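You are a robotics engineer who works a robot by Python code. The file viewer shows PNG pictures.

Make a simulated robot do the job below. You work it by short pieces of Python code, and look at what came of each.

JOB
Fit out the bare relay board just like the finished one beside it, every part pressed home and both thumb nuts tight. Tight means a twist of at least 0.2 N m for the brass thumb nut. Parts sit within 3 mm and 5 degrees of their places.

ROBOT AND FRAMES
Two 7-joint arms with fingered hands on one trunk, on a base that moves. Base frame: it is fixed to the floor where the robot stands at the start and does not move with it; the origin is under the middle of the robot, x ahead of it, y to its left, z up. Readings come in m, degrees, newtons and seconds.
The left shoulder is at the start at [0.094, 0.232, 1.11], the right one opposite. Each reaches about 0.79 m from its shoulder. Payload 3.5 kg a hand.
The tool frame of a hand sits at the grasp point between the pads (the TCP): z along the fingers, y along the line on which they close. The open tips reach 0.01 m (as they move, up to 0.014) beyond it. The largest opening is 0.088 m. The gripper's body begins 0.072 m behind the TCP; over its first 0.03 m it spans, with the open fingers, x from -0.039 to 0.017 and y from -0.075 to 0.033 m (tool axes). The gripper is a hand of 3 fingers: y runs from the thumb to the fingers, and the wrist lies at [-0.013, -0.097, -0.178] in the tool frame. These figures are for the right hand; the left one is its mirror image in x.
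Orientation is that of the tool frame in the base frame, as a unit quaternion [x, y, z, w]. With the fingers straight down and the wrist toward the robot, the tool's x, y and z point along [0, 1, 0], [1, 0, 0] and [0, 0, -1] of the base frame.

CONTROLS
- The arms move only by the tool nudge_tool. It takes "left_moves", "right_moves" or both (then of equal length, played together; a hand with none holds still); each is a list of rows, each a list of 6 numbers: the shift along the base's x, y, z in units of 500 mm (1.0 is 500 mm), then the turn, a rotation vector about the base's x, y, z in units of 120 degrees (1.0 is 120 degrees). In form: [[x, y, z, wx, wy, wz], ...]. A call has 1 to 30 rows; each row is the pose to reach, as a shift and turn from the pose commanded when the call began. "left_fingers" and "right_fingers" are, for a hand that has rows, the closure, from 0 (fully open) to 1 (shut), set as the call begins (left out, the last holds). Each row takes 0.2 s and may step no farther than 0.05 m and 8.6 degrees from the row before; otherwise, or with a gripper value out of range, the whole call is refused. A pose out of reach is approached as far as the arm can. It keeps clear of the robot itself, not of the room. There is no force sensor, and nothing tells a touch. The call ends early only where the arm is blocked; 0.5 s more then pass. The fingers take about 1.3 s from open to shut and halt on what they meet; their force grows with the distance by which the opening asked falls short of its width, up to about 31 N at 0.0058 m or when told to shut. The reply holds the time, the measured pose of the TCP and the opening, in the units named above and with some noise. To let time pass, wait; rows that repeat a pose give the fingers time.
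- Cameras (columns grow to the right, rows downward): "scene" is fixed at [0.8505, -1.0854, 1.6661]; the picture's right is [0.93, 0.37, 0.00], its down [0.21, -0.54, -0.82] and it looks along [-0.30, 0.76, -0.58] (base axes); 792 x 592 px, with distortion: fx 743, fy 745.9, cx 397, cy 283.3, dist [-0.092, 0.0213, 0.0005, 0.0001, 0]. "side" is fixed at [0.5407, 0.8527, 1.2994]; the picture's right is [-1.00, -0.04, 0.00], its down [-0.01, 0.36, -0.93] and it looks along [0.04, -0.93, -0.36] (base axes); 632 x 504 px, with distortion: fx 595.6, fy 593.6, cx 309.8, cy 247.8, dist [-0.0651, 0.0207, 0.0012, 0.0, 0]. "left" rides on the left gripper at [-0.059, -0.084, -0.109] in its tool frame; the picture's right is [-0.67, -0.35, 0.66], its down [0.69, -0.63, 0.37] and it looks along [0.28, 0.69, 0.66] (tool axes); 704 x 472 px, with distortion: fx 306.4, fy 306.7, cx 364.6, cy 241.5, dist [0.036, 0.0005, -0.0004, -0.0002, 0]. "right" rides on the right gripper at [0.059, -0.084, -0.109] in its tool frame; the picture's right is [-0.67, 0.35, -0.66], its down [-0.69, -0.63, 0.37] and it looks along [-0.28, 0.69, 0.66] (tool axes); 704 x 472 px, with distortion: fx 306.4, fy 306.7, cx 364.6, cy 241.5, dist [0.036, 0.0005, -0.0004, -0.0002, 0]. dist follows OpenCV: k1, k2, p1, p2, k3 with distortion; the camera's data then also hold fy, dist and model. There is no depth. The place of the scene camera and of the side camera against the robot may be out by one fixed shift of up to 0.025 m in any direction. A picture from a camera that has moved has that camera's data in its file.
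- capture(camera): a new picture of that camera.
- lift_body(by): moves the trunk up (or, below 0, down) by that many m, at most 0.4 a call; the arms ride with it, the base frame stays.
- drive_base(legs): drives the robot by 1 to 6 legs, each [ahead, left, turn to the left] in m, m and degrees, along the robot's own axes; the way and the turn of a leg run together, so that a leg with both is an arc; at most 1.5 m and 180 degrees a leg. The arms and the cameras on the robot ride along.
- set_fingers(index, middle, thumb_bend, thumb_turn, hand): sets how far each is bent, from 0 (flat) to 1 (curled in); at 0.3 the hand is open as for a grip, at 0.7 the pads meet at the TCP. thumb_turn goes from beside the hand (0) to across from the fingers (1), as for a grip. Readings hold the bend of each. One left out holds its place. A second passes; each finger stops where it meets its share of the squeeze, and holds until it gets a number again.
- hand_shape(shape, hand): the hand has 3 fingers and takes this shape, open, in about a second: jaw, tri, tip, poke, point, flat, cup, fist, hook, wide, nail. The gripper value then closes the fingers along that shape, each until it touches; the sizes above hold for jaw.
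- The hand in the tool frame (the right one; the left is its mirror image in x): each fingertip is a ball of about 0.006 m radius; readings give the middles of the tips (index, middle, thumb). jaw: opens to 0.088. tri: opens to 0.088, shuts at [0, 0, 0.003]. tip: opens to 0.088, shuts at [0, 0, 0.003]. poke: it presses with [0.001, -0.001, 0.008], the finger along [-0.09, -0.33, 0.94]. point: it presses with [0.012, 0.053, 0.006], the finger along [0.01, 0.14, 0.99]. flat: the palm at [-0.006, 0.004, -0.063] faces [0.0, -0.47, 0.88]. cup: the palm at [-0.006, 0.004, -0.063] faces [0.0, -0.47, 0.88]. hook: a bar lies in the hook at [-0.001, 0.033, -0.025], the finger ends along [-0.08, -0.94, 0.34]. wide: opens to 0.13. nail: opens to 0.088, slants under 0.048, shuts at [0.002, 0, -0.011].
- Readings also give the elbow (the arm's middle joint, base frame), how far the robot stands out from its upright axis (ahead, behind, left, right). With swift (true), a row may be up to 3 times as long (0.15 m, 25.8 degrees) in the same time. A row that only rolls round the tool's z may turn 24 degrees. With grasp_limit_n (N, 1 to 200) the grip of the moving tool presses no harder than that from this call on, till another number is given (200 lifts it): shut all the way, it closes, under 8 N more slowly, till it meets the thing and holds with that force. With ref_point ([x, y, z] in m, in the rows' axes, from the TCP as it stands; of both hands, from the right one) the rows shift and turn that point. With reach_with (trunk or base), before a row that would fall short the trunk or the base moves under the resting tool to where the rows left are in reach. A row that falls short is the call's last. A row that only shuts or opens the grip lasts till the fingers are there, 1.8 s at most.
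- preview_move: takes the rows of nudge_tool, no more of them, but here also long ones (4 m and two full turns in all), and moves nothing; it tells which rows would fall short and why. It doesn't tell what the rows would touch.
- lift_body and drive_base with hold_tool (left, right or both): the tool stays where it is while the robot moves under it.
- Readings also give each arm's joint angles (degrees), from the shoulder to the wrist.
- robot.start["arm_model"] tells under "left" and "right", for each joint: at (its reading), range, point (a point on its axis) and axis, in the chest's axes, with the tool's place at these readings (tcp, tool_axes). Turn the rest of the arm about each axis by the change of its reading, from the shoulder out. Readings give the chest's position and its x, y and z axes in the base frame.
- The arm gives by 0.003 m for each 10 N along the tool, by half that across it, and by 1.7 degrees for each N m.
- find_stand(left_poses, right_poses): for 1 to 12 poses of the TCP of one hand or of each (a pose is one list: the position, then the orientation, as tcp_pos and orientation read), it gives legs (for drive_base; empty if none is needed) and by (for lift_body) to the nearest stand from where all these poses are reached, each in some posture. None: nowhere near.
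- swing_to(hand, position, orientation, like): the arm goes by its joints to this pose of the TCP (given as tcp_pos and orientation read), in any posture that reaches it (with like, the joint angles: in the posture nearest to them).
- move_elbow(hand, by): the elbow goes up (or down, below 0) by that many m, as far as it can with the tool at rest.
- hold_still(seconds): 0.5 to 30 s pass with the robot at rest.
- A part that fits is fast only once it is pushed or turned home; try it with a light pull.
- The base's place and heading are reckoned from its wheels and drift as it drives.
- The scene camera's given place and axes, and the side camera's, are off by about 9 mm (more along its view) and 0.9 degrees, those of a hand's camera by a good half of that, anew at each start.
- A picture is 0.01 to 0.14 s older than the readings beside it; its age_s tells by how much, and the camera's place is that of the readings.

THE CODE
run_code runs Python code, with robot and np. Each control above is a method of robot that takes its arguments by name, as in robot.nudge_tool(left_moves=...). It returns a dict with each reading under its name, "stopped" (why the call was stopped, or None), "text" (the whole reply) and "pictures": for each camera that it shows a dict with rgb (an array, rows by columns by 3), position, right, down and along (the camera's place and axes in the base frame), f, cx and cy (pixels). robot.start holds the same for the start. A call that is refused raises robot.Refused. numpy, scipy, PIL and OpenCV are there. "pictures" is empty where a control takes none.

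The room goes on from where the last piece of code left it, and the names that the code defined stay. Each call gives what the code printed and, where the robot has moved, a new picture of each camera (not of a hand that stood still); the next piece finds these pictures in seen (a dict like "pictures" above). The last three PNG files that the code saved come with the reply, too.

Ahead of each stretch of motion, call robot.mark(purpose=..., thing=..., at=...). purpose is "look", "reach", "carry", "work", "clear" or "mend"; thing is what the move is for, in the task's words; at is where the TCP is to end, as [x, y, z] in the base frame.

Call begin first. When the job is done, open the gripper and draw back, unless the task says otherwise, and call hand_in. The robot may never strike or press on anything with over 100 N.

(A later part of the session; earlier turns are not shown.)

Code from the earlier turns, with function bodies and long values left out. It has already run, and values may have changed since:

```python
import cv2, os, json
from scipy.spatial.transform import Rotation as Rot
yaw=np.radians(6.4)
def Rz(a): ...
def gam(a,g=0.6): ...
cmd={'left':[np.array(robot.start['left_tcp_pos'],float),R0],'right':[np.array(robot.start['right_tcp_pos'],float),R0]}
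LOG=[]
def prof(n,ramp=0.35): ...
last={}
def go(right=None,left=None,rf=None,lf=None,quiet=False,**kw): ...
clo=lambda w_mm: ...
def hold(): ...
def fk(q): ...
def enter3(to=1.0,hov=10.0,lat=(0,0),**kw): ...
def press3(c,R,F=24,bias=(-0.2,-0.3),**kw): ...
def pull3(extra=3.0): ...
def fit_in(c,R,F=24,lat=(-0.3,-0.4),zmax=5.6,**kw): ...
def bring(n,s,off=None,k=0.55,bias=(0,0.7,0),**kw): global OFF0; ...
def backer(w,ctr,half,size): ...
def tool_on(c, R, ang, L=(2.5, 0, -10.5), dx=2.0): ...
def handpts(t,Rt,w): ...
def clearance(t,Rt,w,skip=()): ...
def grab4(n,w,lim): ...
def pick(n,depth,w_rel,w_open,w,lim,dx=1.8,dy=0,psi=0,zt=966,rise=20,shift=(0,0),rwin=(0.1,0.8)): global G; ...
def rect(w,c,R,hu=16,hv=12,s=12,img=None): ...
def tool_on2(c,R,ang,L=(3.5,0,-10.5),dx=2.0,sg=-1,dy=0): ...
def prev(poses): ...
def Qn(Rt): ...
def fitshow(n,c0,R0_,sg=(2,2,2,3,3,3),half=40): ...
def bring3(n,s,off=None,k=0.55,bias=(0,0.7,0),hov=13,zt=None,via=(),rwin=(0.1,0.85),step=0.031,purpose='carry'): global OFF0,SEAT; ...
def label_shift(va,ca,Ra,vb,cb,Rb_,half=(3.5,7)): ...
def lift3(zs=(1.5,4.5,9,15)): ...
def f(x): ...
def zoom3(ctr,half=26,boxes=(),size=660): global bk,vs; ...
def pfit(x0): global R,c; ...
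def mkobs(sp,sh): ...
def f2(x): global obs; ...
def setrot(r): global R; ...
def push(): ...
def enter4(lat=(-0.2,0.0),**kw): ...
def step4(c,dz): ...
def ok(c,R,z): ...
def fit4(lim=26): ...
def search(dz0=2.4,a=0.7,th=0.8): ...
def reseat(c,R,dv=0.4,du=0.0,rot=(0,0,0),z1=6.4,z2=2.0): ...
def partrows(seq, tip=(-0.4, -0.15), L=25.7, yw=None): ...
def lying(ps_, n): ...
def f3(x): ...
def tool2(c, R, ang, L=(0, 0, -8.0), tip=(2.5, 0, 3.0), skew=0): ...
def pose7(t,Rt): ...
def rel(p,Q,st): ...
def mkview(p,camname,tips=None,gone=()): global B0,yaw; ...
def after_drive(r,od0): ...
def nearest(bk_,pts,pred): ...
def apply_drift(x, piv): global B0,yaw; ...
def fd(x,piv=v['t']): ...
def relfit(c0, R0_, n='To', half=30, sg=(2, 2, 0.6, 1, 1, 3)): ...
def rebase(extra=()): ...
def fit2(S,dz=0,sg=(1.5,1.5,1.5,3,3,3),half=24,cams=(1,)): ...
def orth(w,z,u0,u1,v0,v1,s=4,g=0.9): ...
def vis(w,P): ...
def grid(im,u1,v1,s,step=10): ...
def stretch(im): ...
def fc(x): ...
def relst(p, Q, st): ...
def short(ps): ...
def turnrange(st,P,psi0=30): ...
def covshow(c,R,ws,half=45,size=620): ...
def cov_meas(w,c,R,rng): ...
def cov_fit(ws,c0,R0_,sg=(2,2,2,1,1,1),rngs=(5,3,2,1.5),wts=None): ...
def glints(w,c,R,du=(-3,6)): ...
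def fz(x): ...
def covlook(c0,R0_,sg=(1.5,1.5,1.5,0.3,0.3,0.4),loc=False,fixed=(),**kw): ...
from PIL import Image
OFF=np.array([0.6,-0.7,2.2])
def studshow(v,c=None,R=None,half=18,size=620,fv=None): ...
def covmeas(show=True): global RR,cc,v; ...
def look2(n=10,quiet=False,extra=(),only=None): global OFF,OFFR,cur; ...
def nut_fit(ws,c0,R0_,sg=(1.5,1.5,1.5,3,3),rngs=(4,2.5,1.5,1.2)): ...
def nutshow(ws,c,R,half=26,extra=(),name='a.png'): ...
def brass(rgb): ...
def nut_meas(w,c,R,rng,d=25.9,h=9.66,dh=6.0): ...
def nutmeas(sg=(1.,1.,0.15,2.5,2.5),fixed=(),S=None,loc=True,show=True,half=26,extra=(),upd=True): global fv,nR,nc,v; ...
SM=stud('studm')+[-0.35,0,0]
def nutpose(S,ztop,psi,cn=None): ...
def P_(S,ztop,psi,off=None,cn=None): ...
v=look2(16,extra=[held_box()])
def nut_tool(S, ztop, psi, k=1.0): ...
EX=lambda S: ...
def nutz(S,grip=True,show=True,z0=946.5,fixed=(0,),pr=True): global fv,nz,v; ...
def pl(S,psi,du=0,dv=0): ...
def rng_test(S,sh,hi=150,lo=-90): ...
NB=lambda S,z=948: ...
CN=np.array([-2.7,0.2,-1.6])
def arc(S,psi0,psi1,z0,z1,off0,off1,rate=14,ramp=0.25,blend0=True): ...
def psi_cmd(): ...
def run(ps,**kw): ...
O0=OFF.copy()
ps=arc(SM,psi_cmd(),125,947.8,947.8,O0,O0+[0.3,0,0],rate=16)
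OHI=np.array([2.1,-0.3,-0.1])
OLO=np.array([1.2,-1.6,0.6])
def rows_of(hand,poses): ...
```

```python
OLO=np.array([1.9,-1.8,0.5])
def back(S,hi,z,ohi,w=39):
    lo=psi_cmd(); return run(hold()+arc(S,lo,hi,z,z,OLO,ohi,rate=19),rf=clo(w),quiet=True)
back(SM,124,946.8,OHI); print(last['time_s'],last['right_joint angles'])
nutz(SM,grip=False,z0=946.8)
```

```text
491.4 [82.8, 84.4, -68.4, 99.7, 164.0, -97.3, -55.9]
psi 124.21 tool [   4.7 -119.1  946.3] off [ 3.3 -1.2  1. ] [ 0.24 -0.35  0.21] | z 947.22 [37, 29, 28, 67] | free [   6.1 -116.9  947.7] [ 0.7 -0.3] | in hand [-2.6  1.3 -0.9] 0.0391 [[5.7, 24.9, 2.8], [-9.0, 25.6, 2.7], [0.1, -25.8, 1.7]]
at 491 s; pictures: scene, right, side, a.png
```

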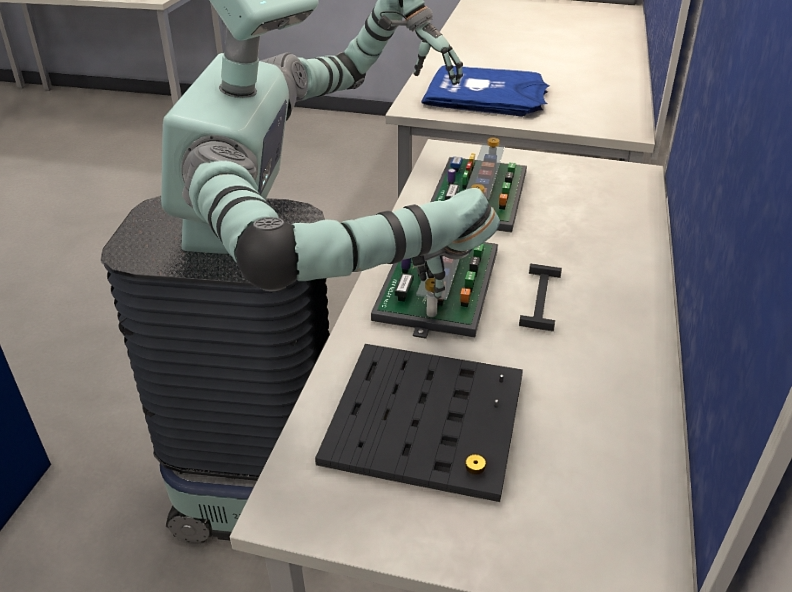

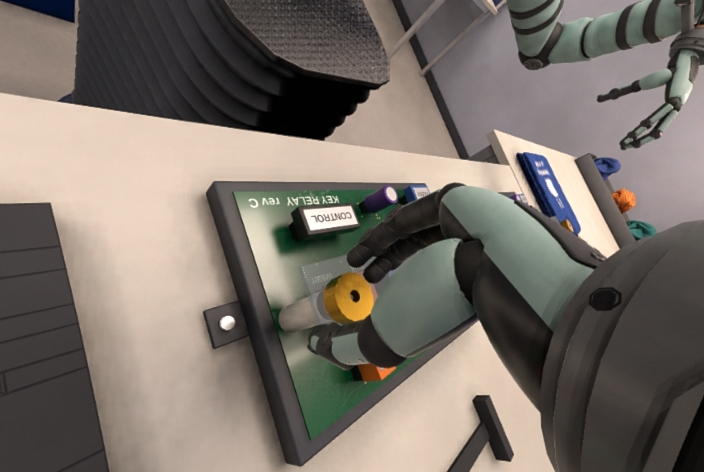

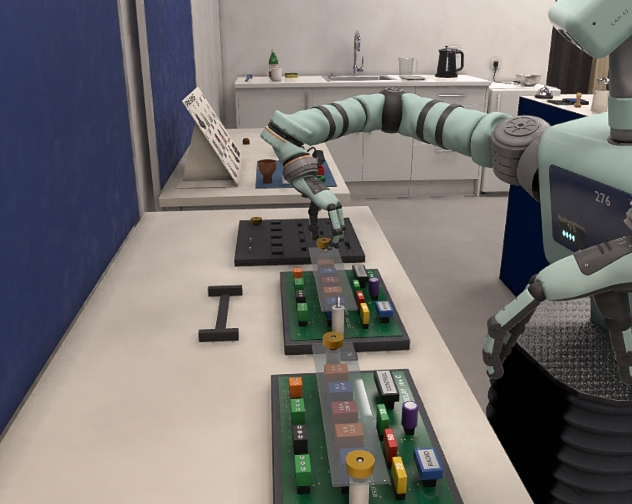

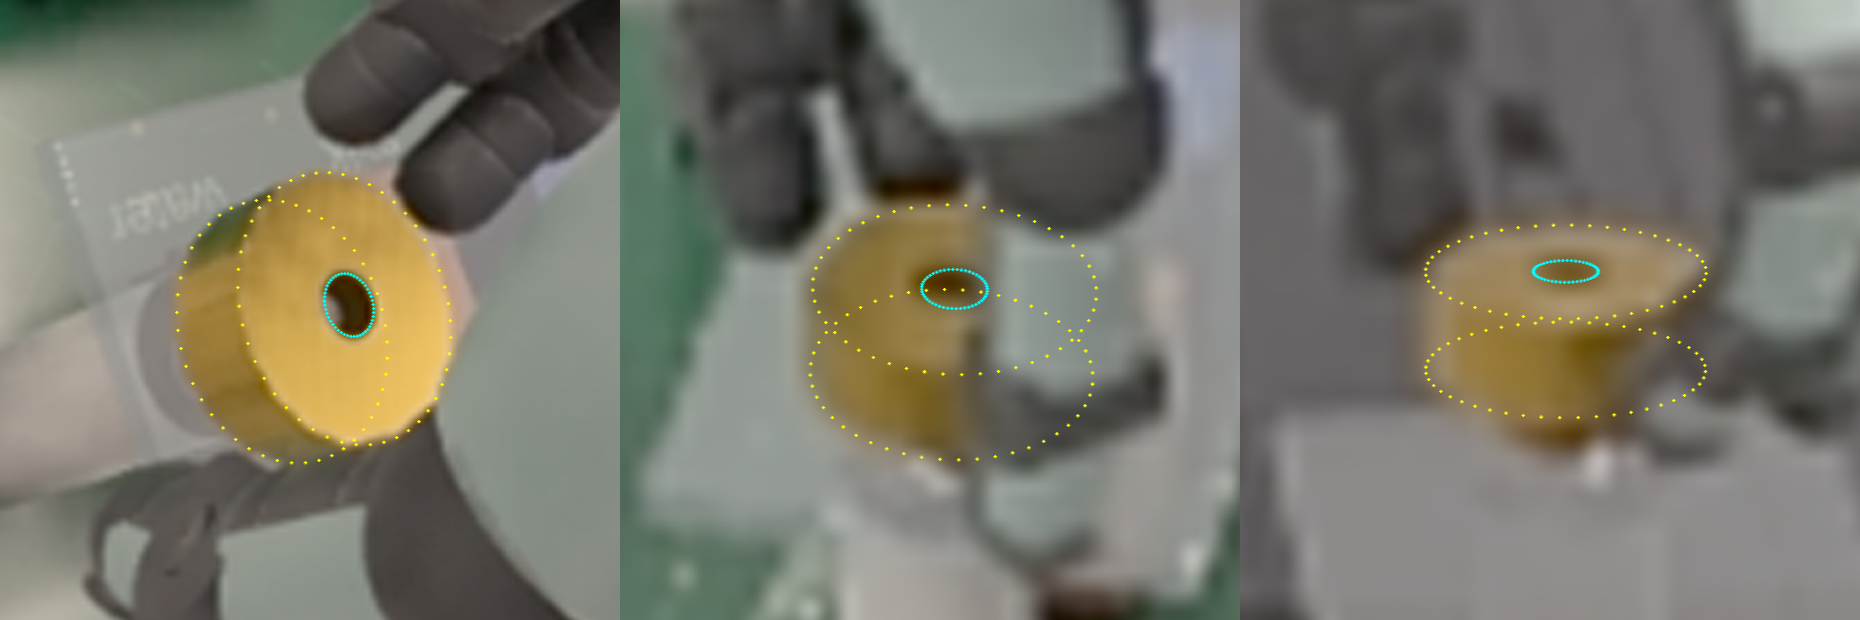

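```python
OHI=OFF.copy(); HI,LO=122,-55
def fwd(S,z,lo,lim=9,w=17,rate=13,dz=0.5):
    return run(hold()+arc(S,psi_cmd(),lo,z,z-dz,OHI,OLO,rate=rate),rf=clo(w),grasp_limit_n=lim,quiet=True)
zn=947.2
for k in range(2):
    fwd(SM,zn,LO); zn-=0.5; nutz(SM,z0=zn,show=False); print('   ',last['time_s'],last['right_joint angles']); OLO=0.5*OLO+0.5*OFF
    back(SM,HI,zn,OHI); nutz(SM,grip=False,z0=zn); print('   ',last['time_s'],last['right_joint angles']); OHI=0.3*OHI+0.7*OFF
```

```text
psi -54.88 tool [   9.2 -113.1  944.7] off [ 3.3 -0.1  0.1] [ 0.1  -0.19  0.12] | z 946.39 [20, 11, 3, 72] | free [   5.8 -116.1  946.9] [0.9 1.9] | in hand [-4.8  0.8 -1.7] 0.0212 [[5.3, 13.6, 2.9], [-9.6, 17.1, 3.2], [0.6, -15.2, 2.4]]
    496.3 [135.2, 68.9, -125.5, 128.3, 112.1, -100.2, 173.2]
psi 122.01 tool [   2.5 -118.   944.4] off [ 2.4 -1.   0.3] [ 0.26 -0.31  0.01] | z 946.79 [24, 21, 25, 70] | free [   5.8 -117.7  948.2] [-0.5  0.1] | in hand [-3.5 -0.4 -2.4] 0.0383 [[4.9, 25.4, 2.3], [-9.0, 25.3, 2.6], [0.7, -25.8, 1.1]]
    500.4 [87.4, 86.0, -75.0, 101.1, 164.2, -92.9, -57.8]
psi -55.09 tool [   9.4 -114.6  944.5] off [ 4.3 -0.7  0.2] [-0.43  0.04 -0.09] | z 945.94 [22, 9, 2, 72] | free [   5.8 -115.7  946.9] [1.  1.8] | in hand [-4.1 -0.5 -1.4] 0.0182 [[5.7, 13.0, 2.7], [-9.2, 14.6, 3.9], [0.3, -16.8, 1.7]]
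    505.5 [136.0, 68.9, -125.9, 128.3, 112.9, -100.9, 173.2]
psi 122.10 tool [   4.2 -117.6  944. ] off [ 3.4 -0.6 -0.1] [ 0.23 -0.21  0.1 ] | z 946.27 [33, 28, 27, 68] | free [   5.9 -117.5  947.4] [0.5 0.2] | in hand [-2.2 -0.1 -2.2] 0.0381 [[5.3, 26.7, 4.2], [-8.7, 24.4, 4.0], [0.9, -26.4, 2.8]]
    509.4 [87.6, 85.9, -75.0, 101.0, 164.3, -93.0, -57.7]
at 509 s; pictures: scene, side, a.png
```

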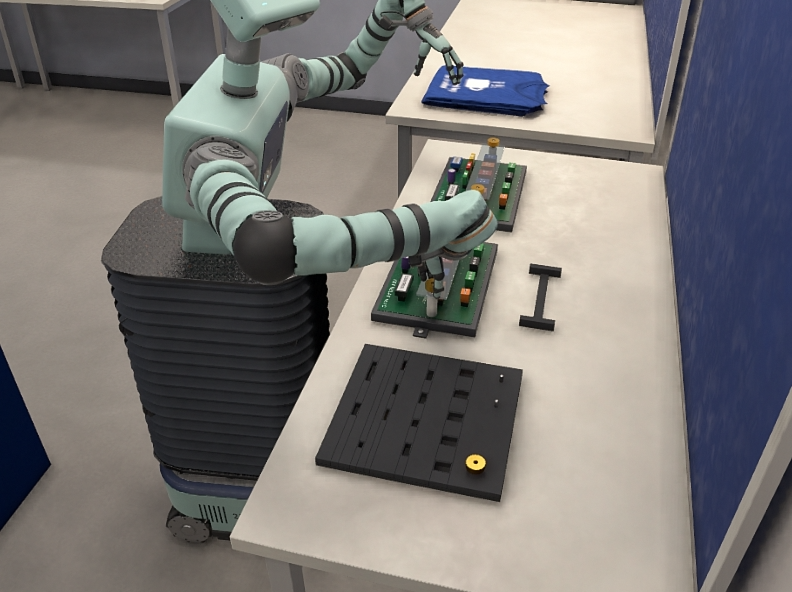

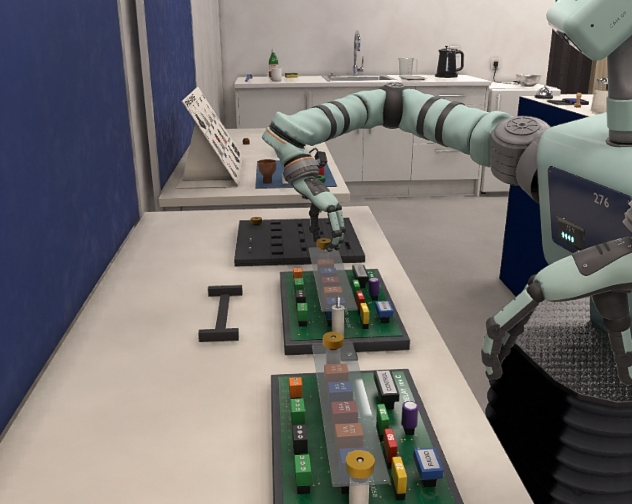

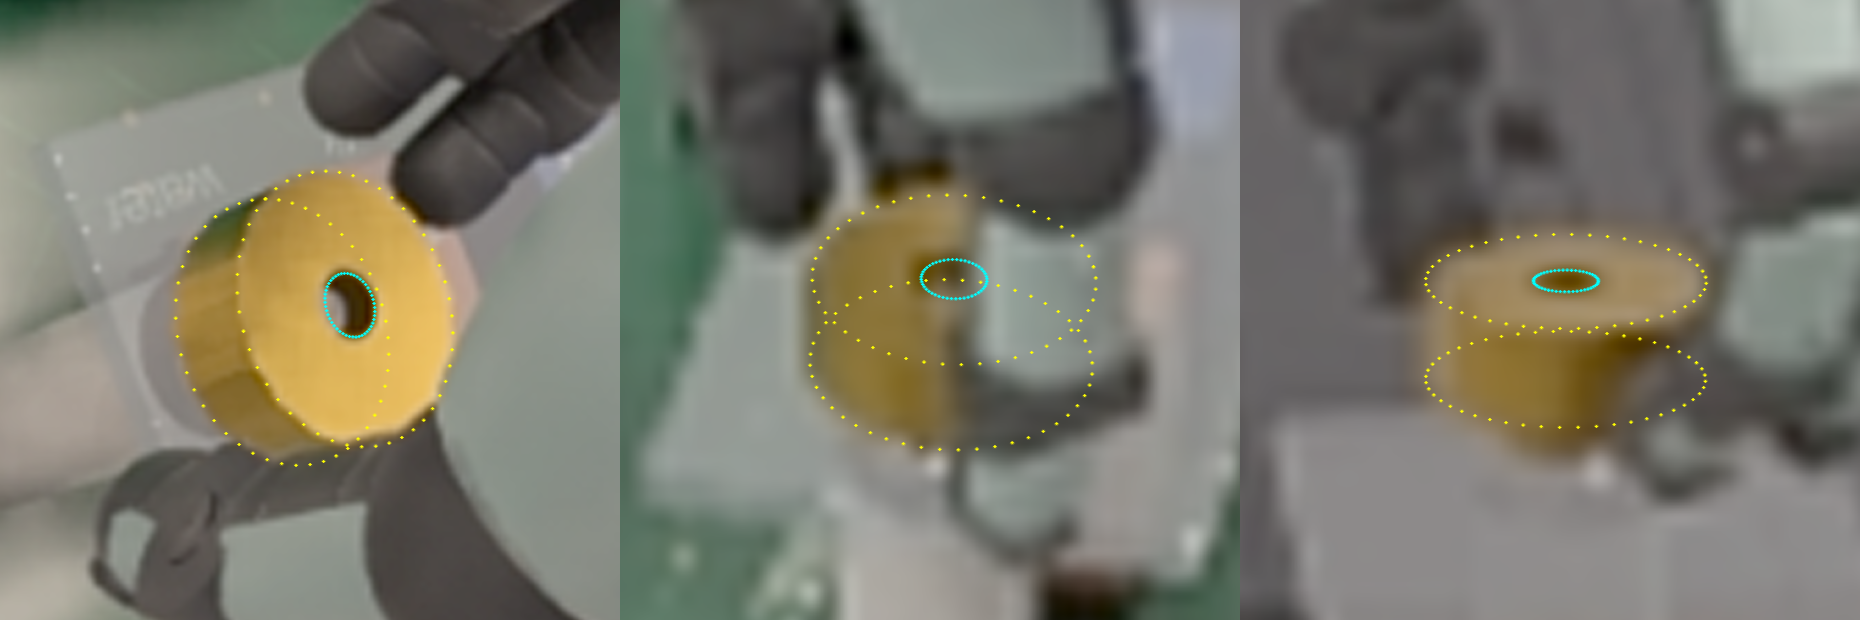

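```python
HI,LO=120,-52; zn=946.3
OHI=OFF.copy(); OLO=OHI+[0.6,-0.1,0.3]
for k in range(3):
    fwd(SM,zn,LO); zn-=0.48; nutz(SM,z0=zn,show=False); print('   ',last['time_s'],last['right_joint angles']); dO=OFF-OLO; OLO=OLO+0.6*dO; OHI=OHI+0.3*dO
    back(SM,HI,zn,OHI); nutz(SM,grip=False,z0=zn); print('   ',last['time_s'],last['right_joint angles']); dO=OFF-OHI; OHI=OHI+0.8*dO; OLO=OLO+0.3*dO
```

```text
psi -51.92 tool [   7.  -114.8  944.5] off [ 3.3 -0.8  0.5] [-0.22  0.14  0.08] | z 945.78 [26, 11, 3, 61] | free [   5.7 -116.1  946.3] [-0.2 -0.4] | in hand [-2.   0.6 -1.3] 0.0201 [[5.0, 15.4, 3.1], [-9.6, 16.0, 2.4], [0.4, -15.9, 1.4]]
    514.4 [128.5, 72.5, -117.3, 129.8, 111.7, -106.8, 173.2]
psi 120.20 tool [   3.5 -118.7  944.9] off [ 3.2 -1.2  0.7] [ 0.19 -0.38  0.2 ] | z 945.64 [31, 28, 26, 70] | free [   5.7 -117.2  946.4] [-0.4 -0.2] | in hand [-3.   0.8 -0.7] 0.0376 [[4.8, 25.7, 3.3], [-10.4, 24.4, 3.0], [0.7, -26.5, 3.2]]
    518.5 [91.0, 87.1, -79.4, 101.7, 164.4, -90.4, -58.4]
psi -52.27 tool [   7.9 -113.6  944. ] off [3.9 0.2 0.9] [-0.37  0.29 -0.27] | z 945.34 [23, 11, 2, 66] | free [   5.7 -116.   945.9] [0.2 0.3] | in hand [-3.5  1.  -1.3] 0.0208 [[7.0, 14.1, 3.2], [-9.3, 16.7, 2.5], [-0.1, -15.5, 1.3]]
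    523.4 [130.1, 72.6, -117.8, 129.9, 112.9, -107.0, 173.2]
psi 120.17 tool [   3.  -118.   943.4] off [ 2.9 -0.6  0.3] [ 0.18 -0.35  0.17] | z 945.46 [25, 20, 27, 70] | free [   5.8 -118.2  947.3] [-0.5  0.8] | in hand [-3.2 -0.2 -2. ] 0.0381 [[4.8, 26.0, 2.9], [-9.8, 25.7, 4.5], [-0.1, -26.4, 2.2]]
    527.5 [91.7, 87.1, -80.7, 101.8, 164.3, -89.5, -59.0]
psi -52.14 tool [   7.5 -114.7  943.5] off [ 3.5 -0.2  1. ] [-0.    0.11 -0.14] | z 944.80 [26, 10, 1, 56] | free [   5.7 -115.6  945.8] [0.8 0.3] | in hand [-2.5  0.3 -1.3] 0.0184 [[5.4, 15.6, 3.5], [-10.0, 15.8, 3.7], [-0.2, -16.1, 1.6]]
    532.4 [129.6, 73.0, -117.6, 130.1, 112.3, -106.8, 173.0]
psi 120.15 tool [   3.3 -118.5  943. ] off [ 2.9 -1.1  0.2] [ 0.21 -0.48  0.15] | z 944.91 [25, 21, 26, 59] | free [   5.8 -117.7  946.2] [-0.3  0.3] | in hand [-3.1  0.4 -1.9] 0.0376 [[5.3, 24.8, 3.2], [-9.9, 26.3, 2.9], [-0.5, -26.1, 2.5]]
    536.7 [91.0, 86.8, -80.5, 101.6, 164.0, -89.3, -59.4]
at 537 s; pictures: scene, side, a.png
```

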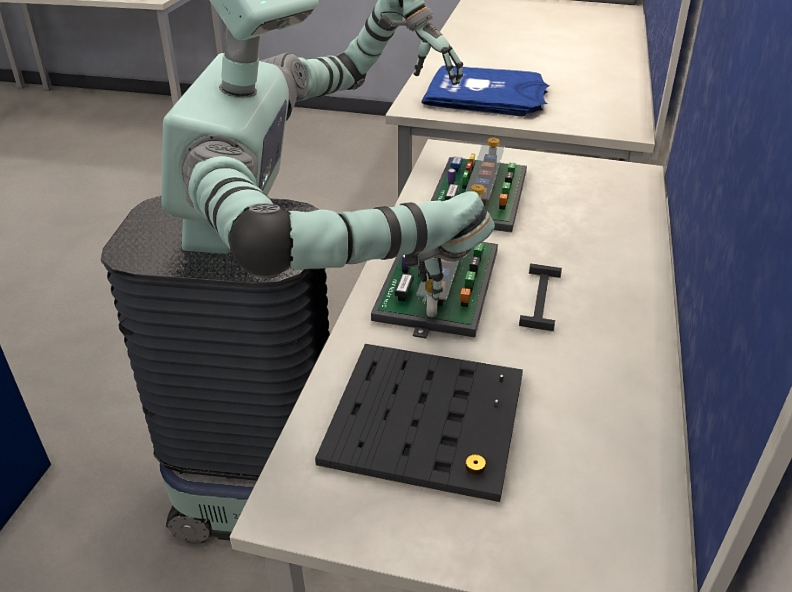

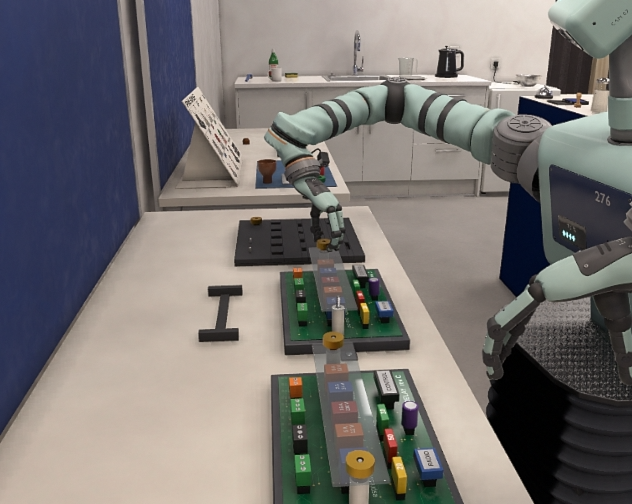

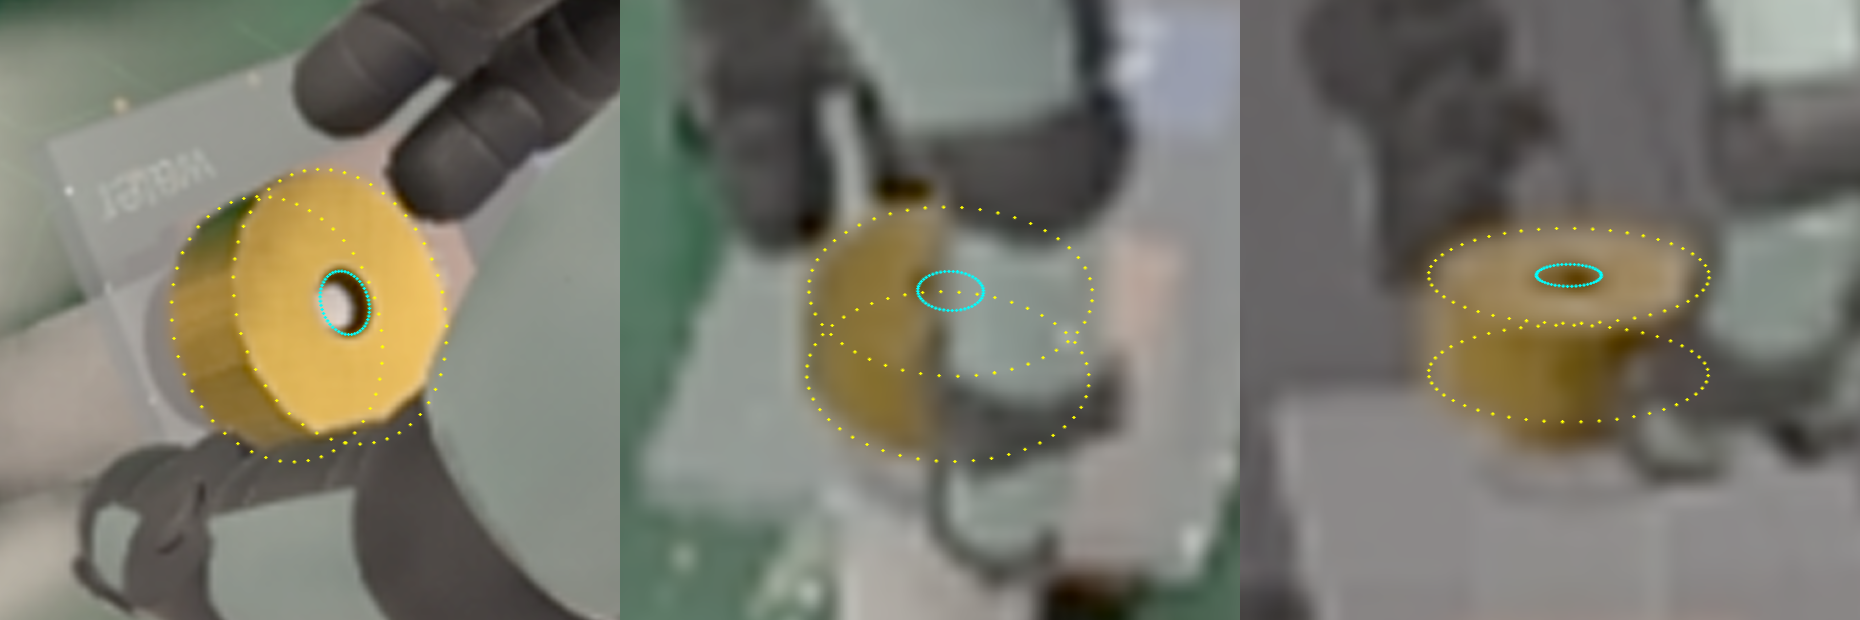

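```python
zn=944.9
fwd(SM,zn,LO); zn-=0.48; nutz(SM,z0=zn,show=True); import shutil; shutil.copy('a.png','b.png'); print('   ',last['time_s'],last['right_joint angles']); dO=OFF-OLO; OLO=OLO+0.6*dO; OHI=OHI+0.3*dO
back(SM,HI,zn,OHI); nutz(SM,grip=False,z0=zn); print('   ',last['time_s'],last['right_joint angles']); dO=OFF-OHI; OHI=OHI+0.8*dO; OLO=OLO+0.3*dO
```

```text
psi -51.88 tool [   8.2 -114.6  942.8] off [ 4.1 -0.2  0.8] [-0.34 -0.16  0.12] | z 944.41 [24, 10, 1, 62] | free [   5.7 -115.6  945.3] [1.4 0.8] | in hand [-3.2  0.  -1.6] 0.0211 [[6.0, 14.7, 3.3], [-8.6, 16.0, 3.3], [1.6, -16.2, 1.4]]
    541.6 [129.3, 72.7, -117.6, 130.1, 111.8, -106.9, 173.3]
psi 120.11 tool [   3.3 -117.9  942.5] off [ 3.  -0.8 -0. ] [ 0.15 -0.14  0.11] | z 944.52 [25, 19, 25, 69] | free [   5.9 -117.6  945.8] [-0.2  0.5] | in hand [-2.9 -0.2 -2. ] 0.0386 [[5.4, 26.5, 2.6], [-8.8, 25.1, 3.2], [-0.6, -25.4, 3.2]]
    545.5 [91.6, 86.6, -81.5, 101.4, 164.2, -89.1, -59.6]
at 546 s; pictures: scene, side, b.png, a.png
```

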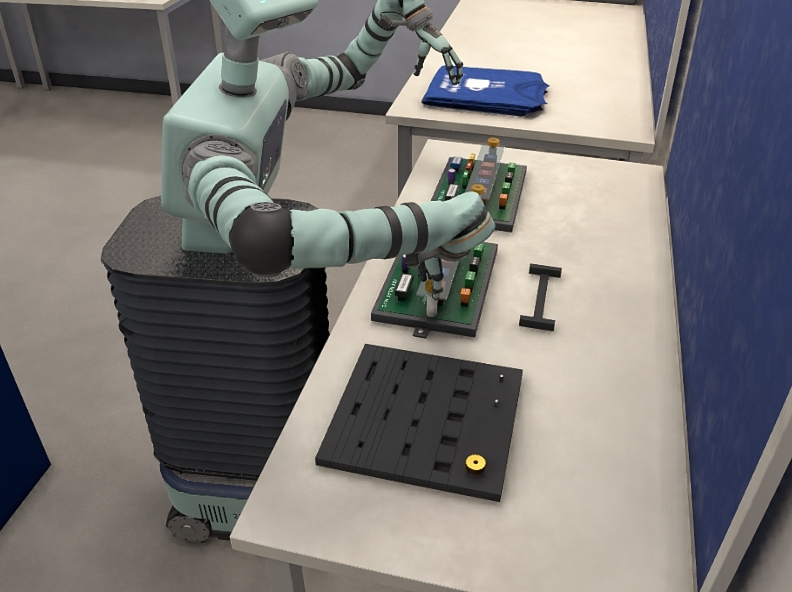

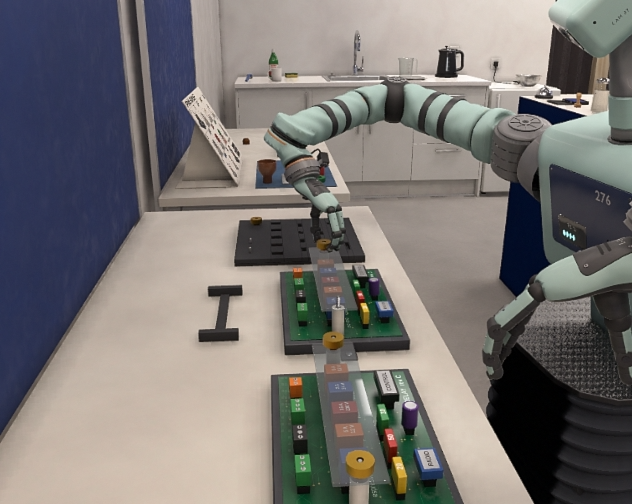

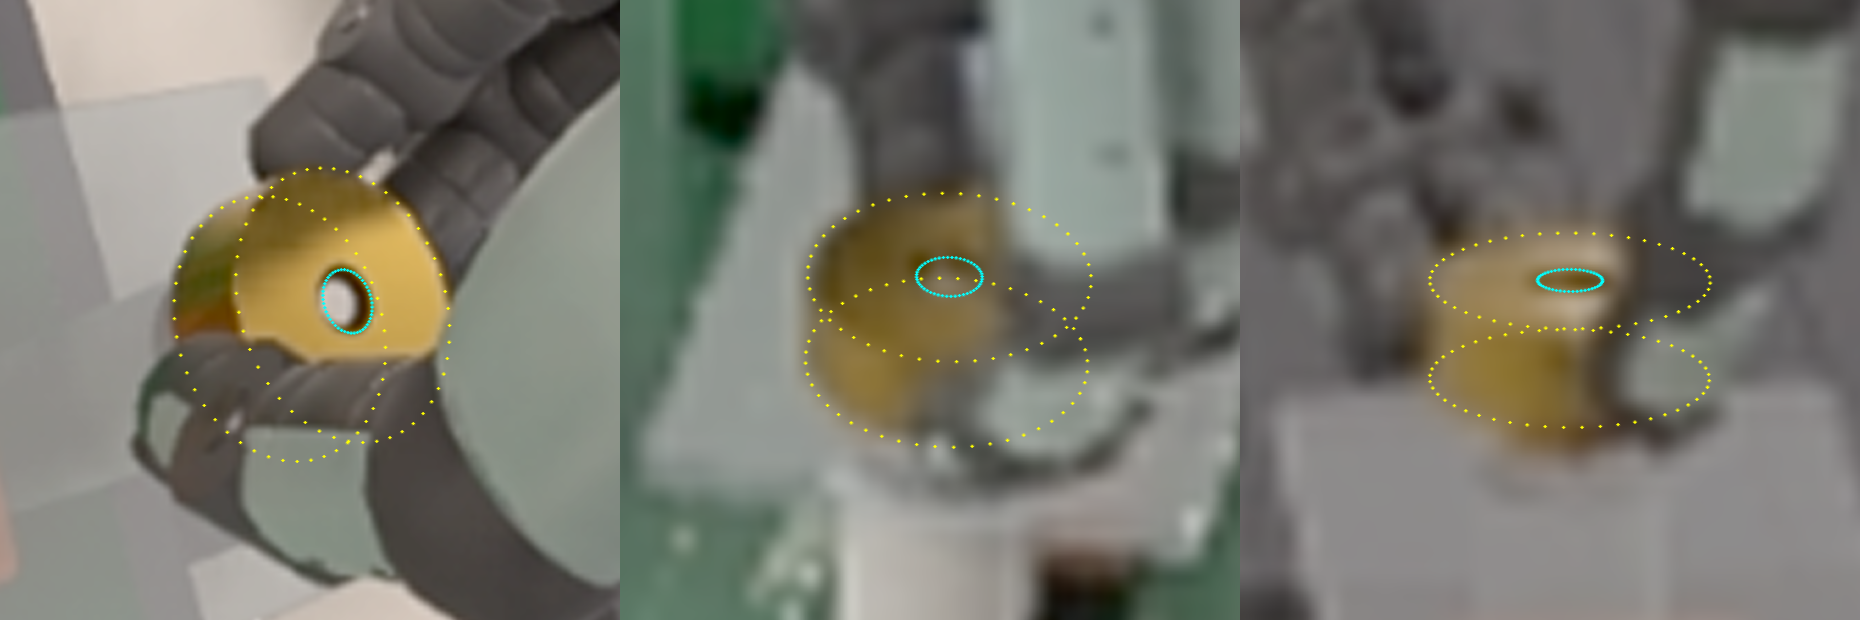

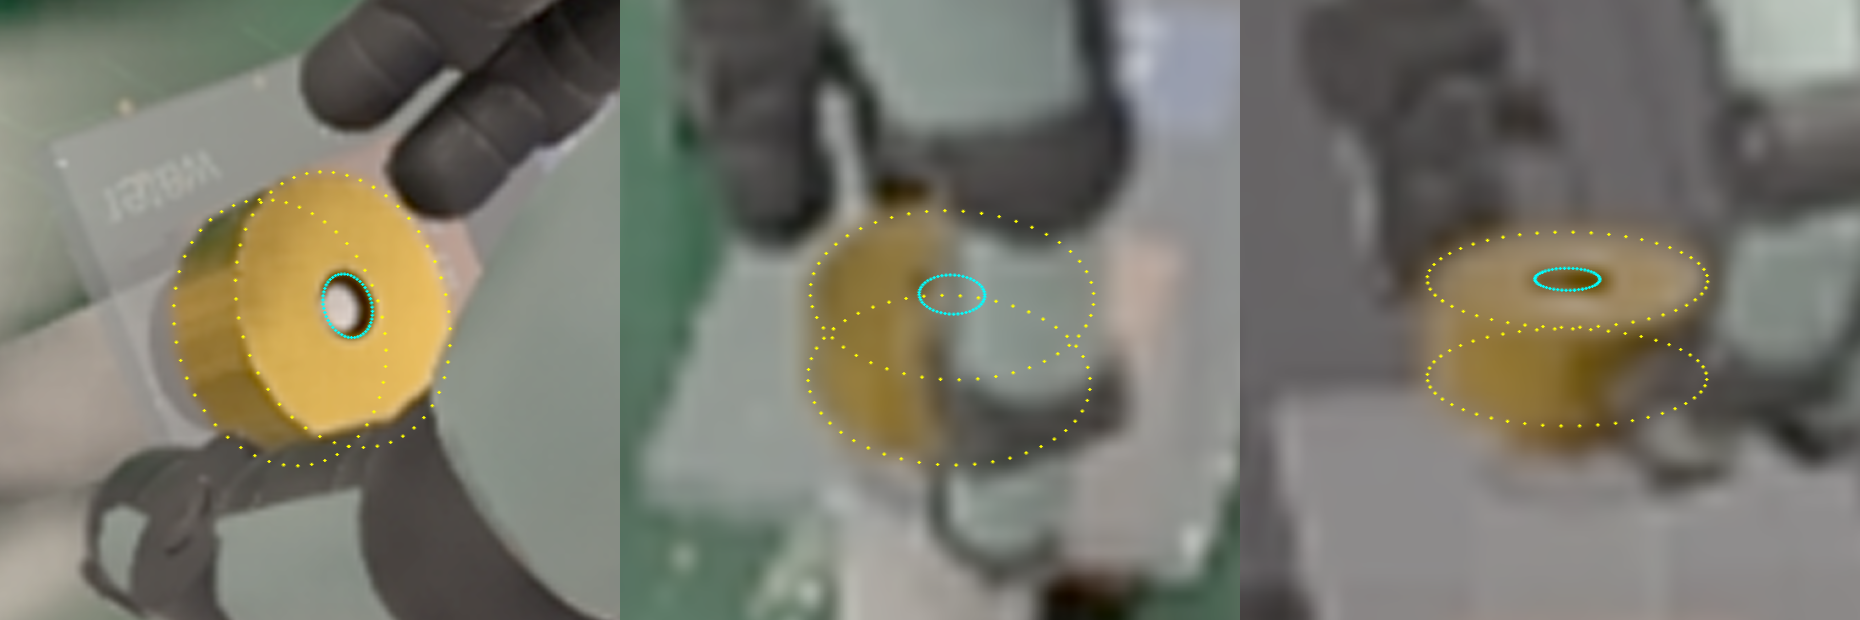

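```python
CROPS=[]
def crop(v): return cv2.resize(gam(v['rgb'],0.7)[235:365,300:430],None,fx=3.5,fy=3.5,interpolation=cv2.INTER_CUBIC)
def offat(psi): f=(HI-psi)/(HI-LO); return OHI*(1-f)+OLO*f
def turn(S,to,z,close=None,lim=None,rate=11):
    a_=psi_cmd(); ps=arc(S,a_,to,z,z,offat(a_),offat(to),rate=rate); kw={}
    if close is not None: ps=hold()+ps; kw=dict(rf=clo(close),grasp_limit_n=lim)
    run(ps,quiet=True,**kw); nutz(S,z0=z,show=False); CROPS.append(crop(v)); print('    er',LOG[-1]['er'].round(2),last['right_bend'])
def showcrops(): Image.fromarray(np.hstack(CROPS[-4:])).save('a.png')
turn(SM,45,944.3,close=14,lim=16)
turn(SM,5,944.2)
showcrops()
```

```text
psi 45.07 tool [   2.8 -114.3  941.9] off [ 2.6 -0.1 -0.5] [ 0.09 -0.57  0.07] | z 944.34 [20, 10, 3, 54] | free [   5.3 -116.3  944.8] [0.7 1.7] | in hand [-3.3  0.7 -2.4] 0.02 [[6.0, 14.3, 3.5], [-8.9, 17.4, 2.7], [0.3, -14.7, 1.6]]
    er [ 0.16 -0.2   0.24] [0.63, 0.6, 0.62, 1.0]
psi 5.12 tool [   4.3 -113.3  942.5] off [2.7 0.2 0.3] [-0.28 -0.12  0.12] | z 944.42 [21, 10, 3, 54] | free [   5.4 -116.4  944.8] [2.6 0.1] | in hand [-3.3  1.  -1.9] 0.0199 [[6.0, 14.3, 3.5], [-8.9, 17.4, 2.7], [1.2, -14.6, 1.7]]
    er [-0.24  0.25  0.22] [0.63, 0.6, 0.62, 1.0]
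at 550 s; pictures: scene, right, side, a.png
```

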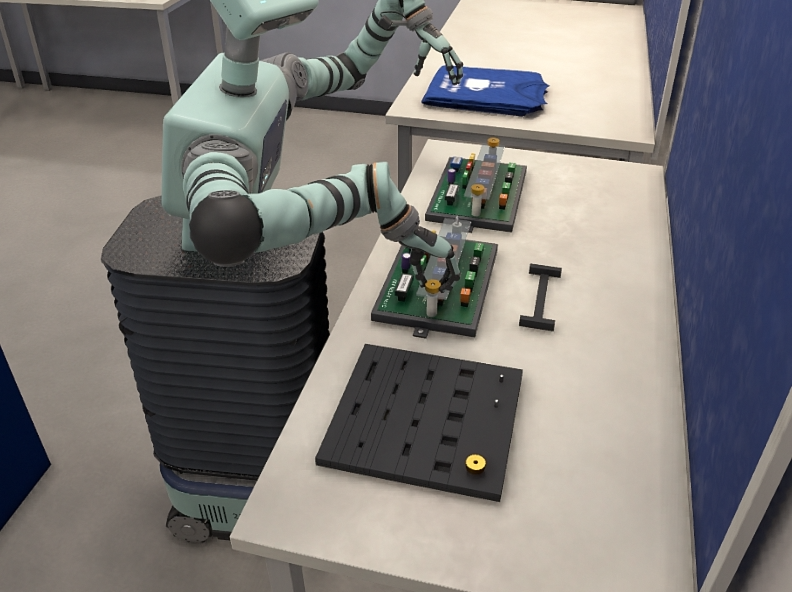

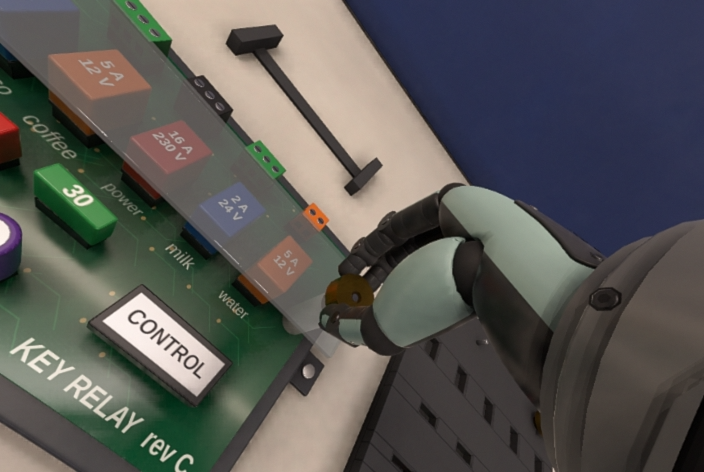

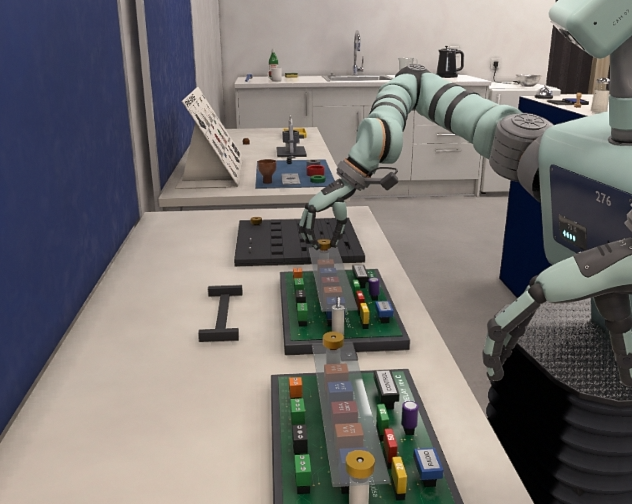

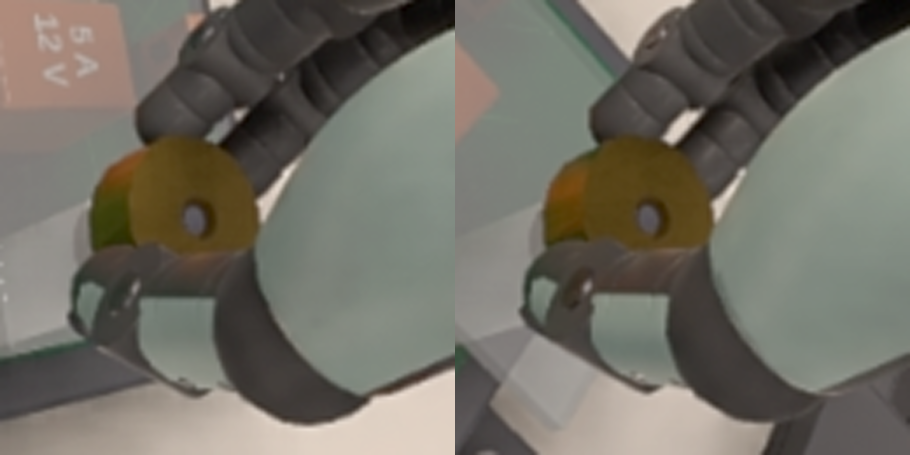

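```python
turn(SM,-52,944.1)
showcrops()
```

```text
psi -52.03 tool [   8.1 -113.5  942.2] off [4.3 1.  0.4] [-0.26  0.02 -0.03] | z 943.64 [23, 11, 3, 72] | free [   5.7 -115.2  944.8] [4.3 7.3] | in hand [-3.7  0.9 -1.4] 0.0213 [[5.7, 14.7, 3.0], [-9.3, 17.2, 2.2], [0.2, -15.1, 1.7]]
    er [-0.14  0.08  0.18] [0.63, 0.61, 0.61, 1.0]
at 552 s; pictures: scene, right, side, a.png
```

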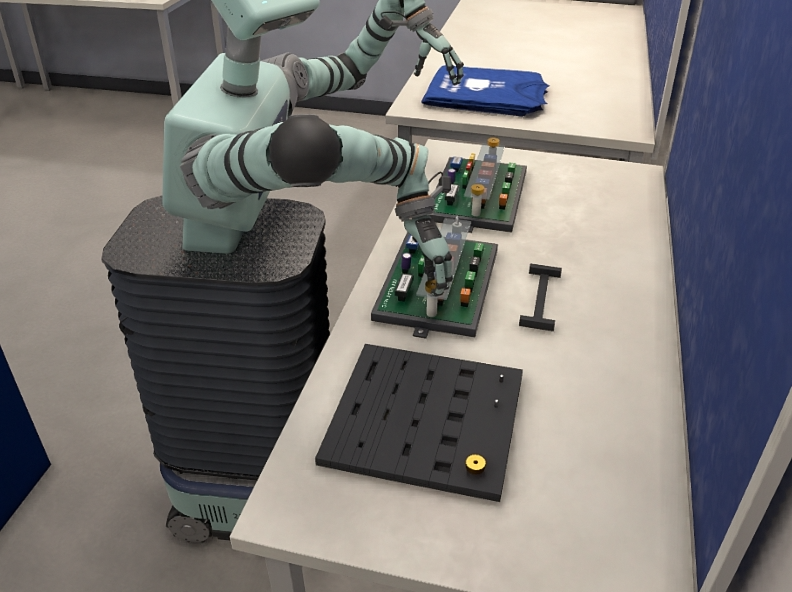

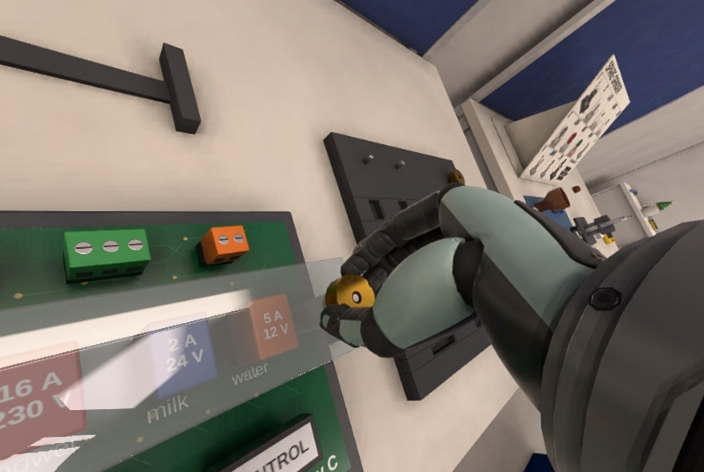

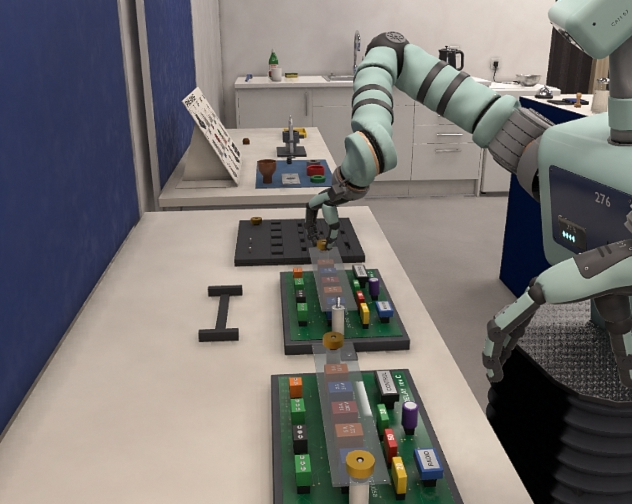

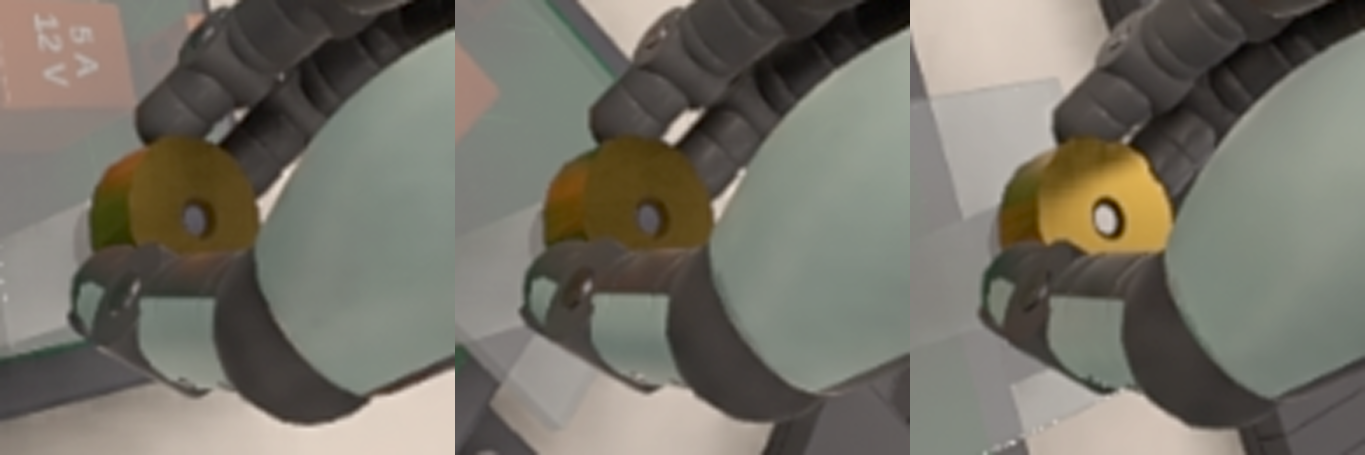

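```python
dO=OFF-OLO; OLO=OLO+0.4*dO
back(SM,HI,944.0,OHI); nutz(SM,grip=False,z0=944); shutil.copy('a.png','b.png'); dO=OFF-OHI; OHI=OHI+0.8*dO; OLO=OLO+0.3*dO
CROPS=[]
turn(SM,70,944.0,close=14,lim=16)
showcrops()
```

```text
psi 119.91 tool [   3.2 -118.3  942.3] off [ 2.8 -1.  -0.1] [ 0.15 -0.6  -0.09] | z 943.96 [27, 27, 27, 72] | free [   5.7 -117.5  945.2] [-0.   0.1] | in hand [-3.2  0.2 -1.6] 0.0396 [[4.9, 26.4, 2.9], [-9.7, 24.5, 3.2], [-0.1, -25.5, 2.1]]
psi 69.87 tool [   1.6 -115.4  942.1] off [ 1.7 -0.2 -0.2] [ 0.03 -0.2  -0.13] | z 943.96 [17, 10, 8, 69] | free [   5.3 -116.8  944.5] [-0.8  1.4] | in hand [-4.3  0.2 -1.8] 0.0203 [[5.5, 13.5, 1.4], [-8.8, 15.6, 3.4], [0.4, -15.3, 2.4]]
    er [ 0.14  0.09 -0.01] [0.65, 0.6, 0.61, 1.0]
at 558 s; pictures: scene, right, side, b.png, a.png
```

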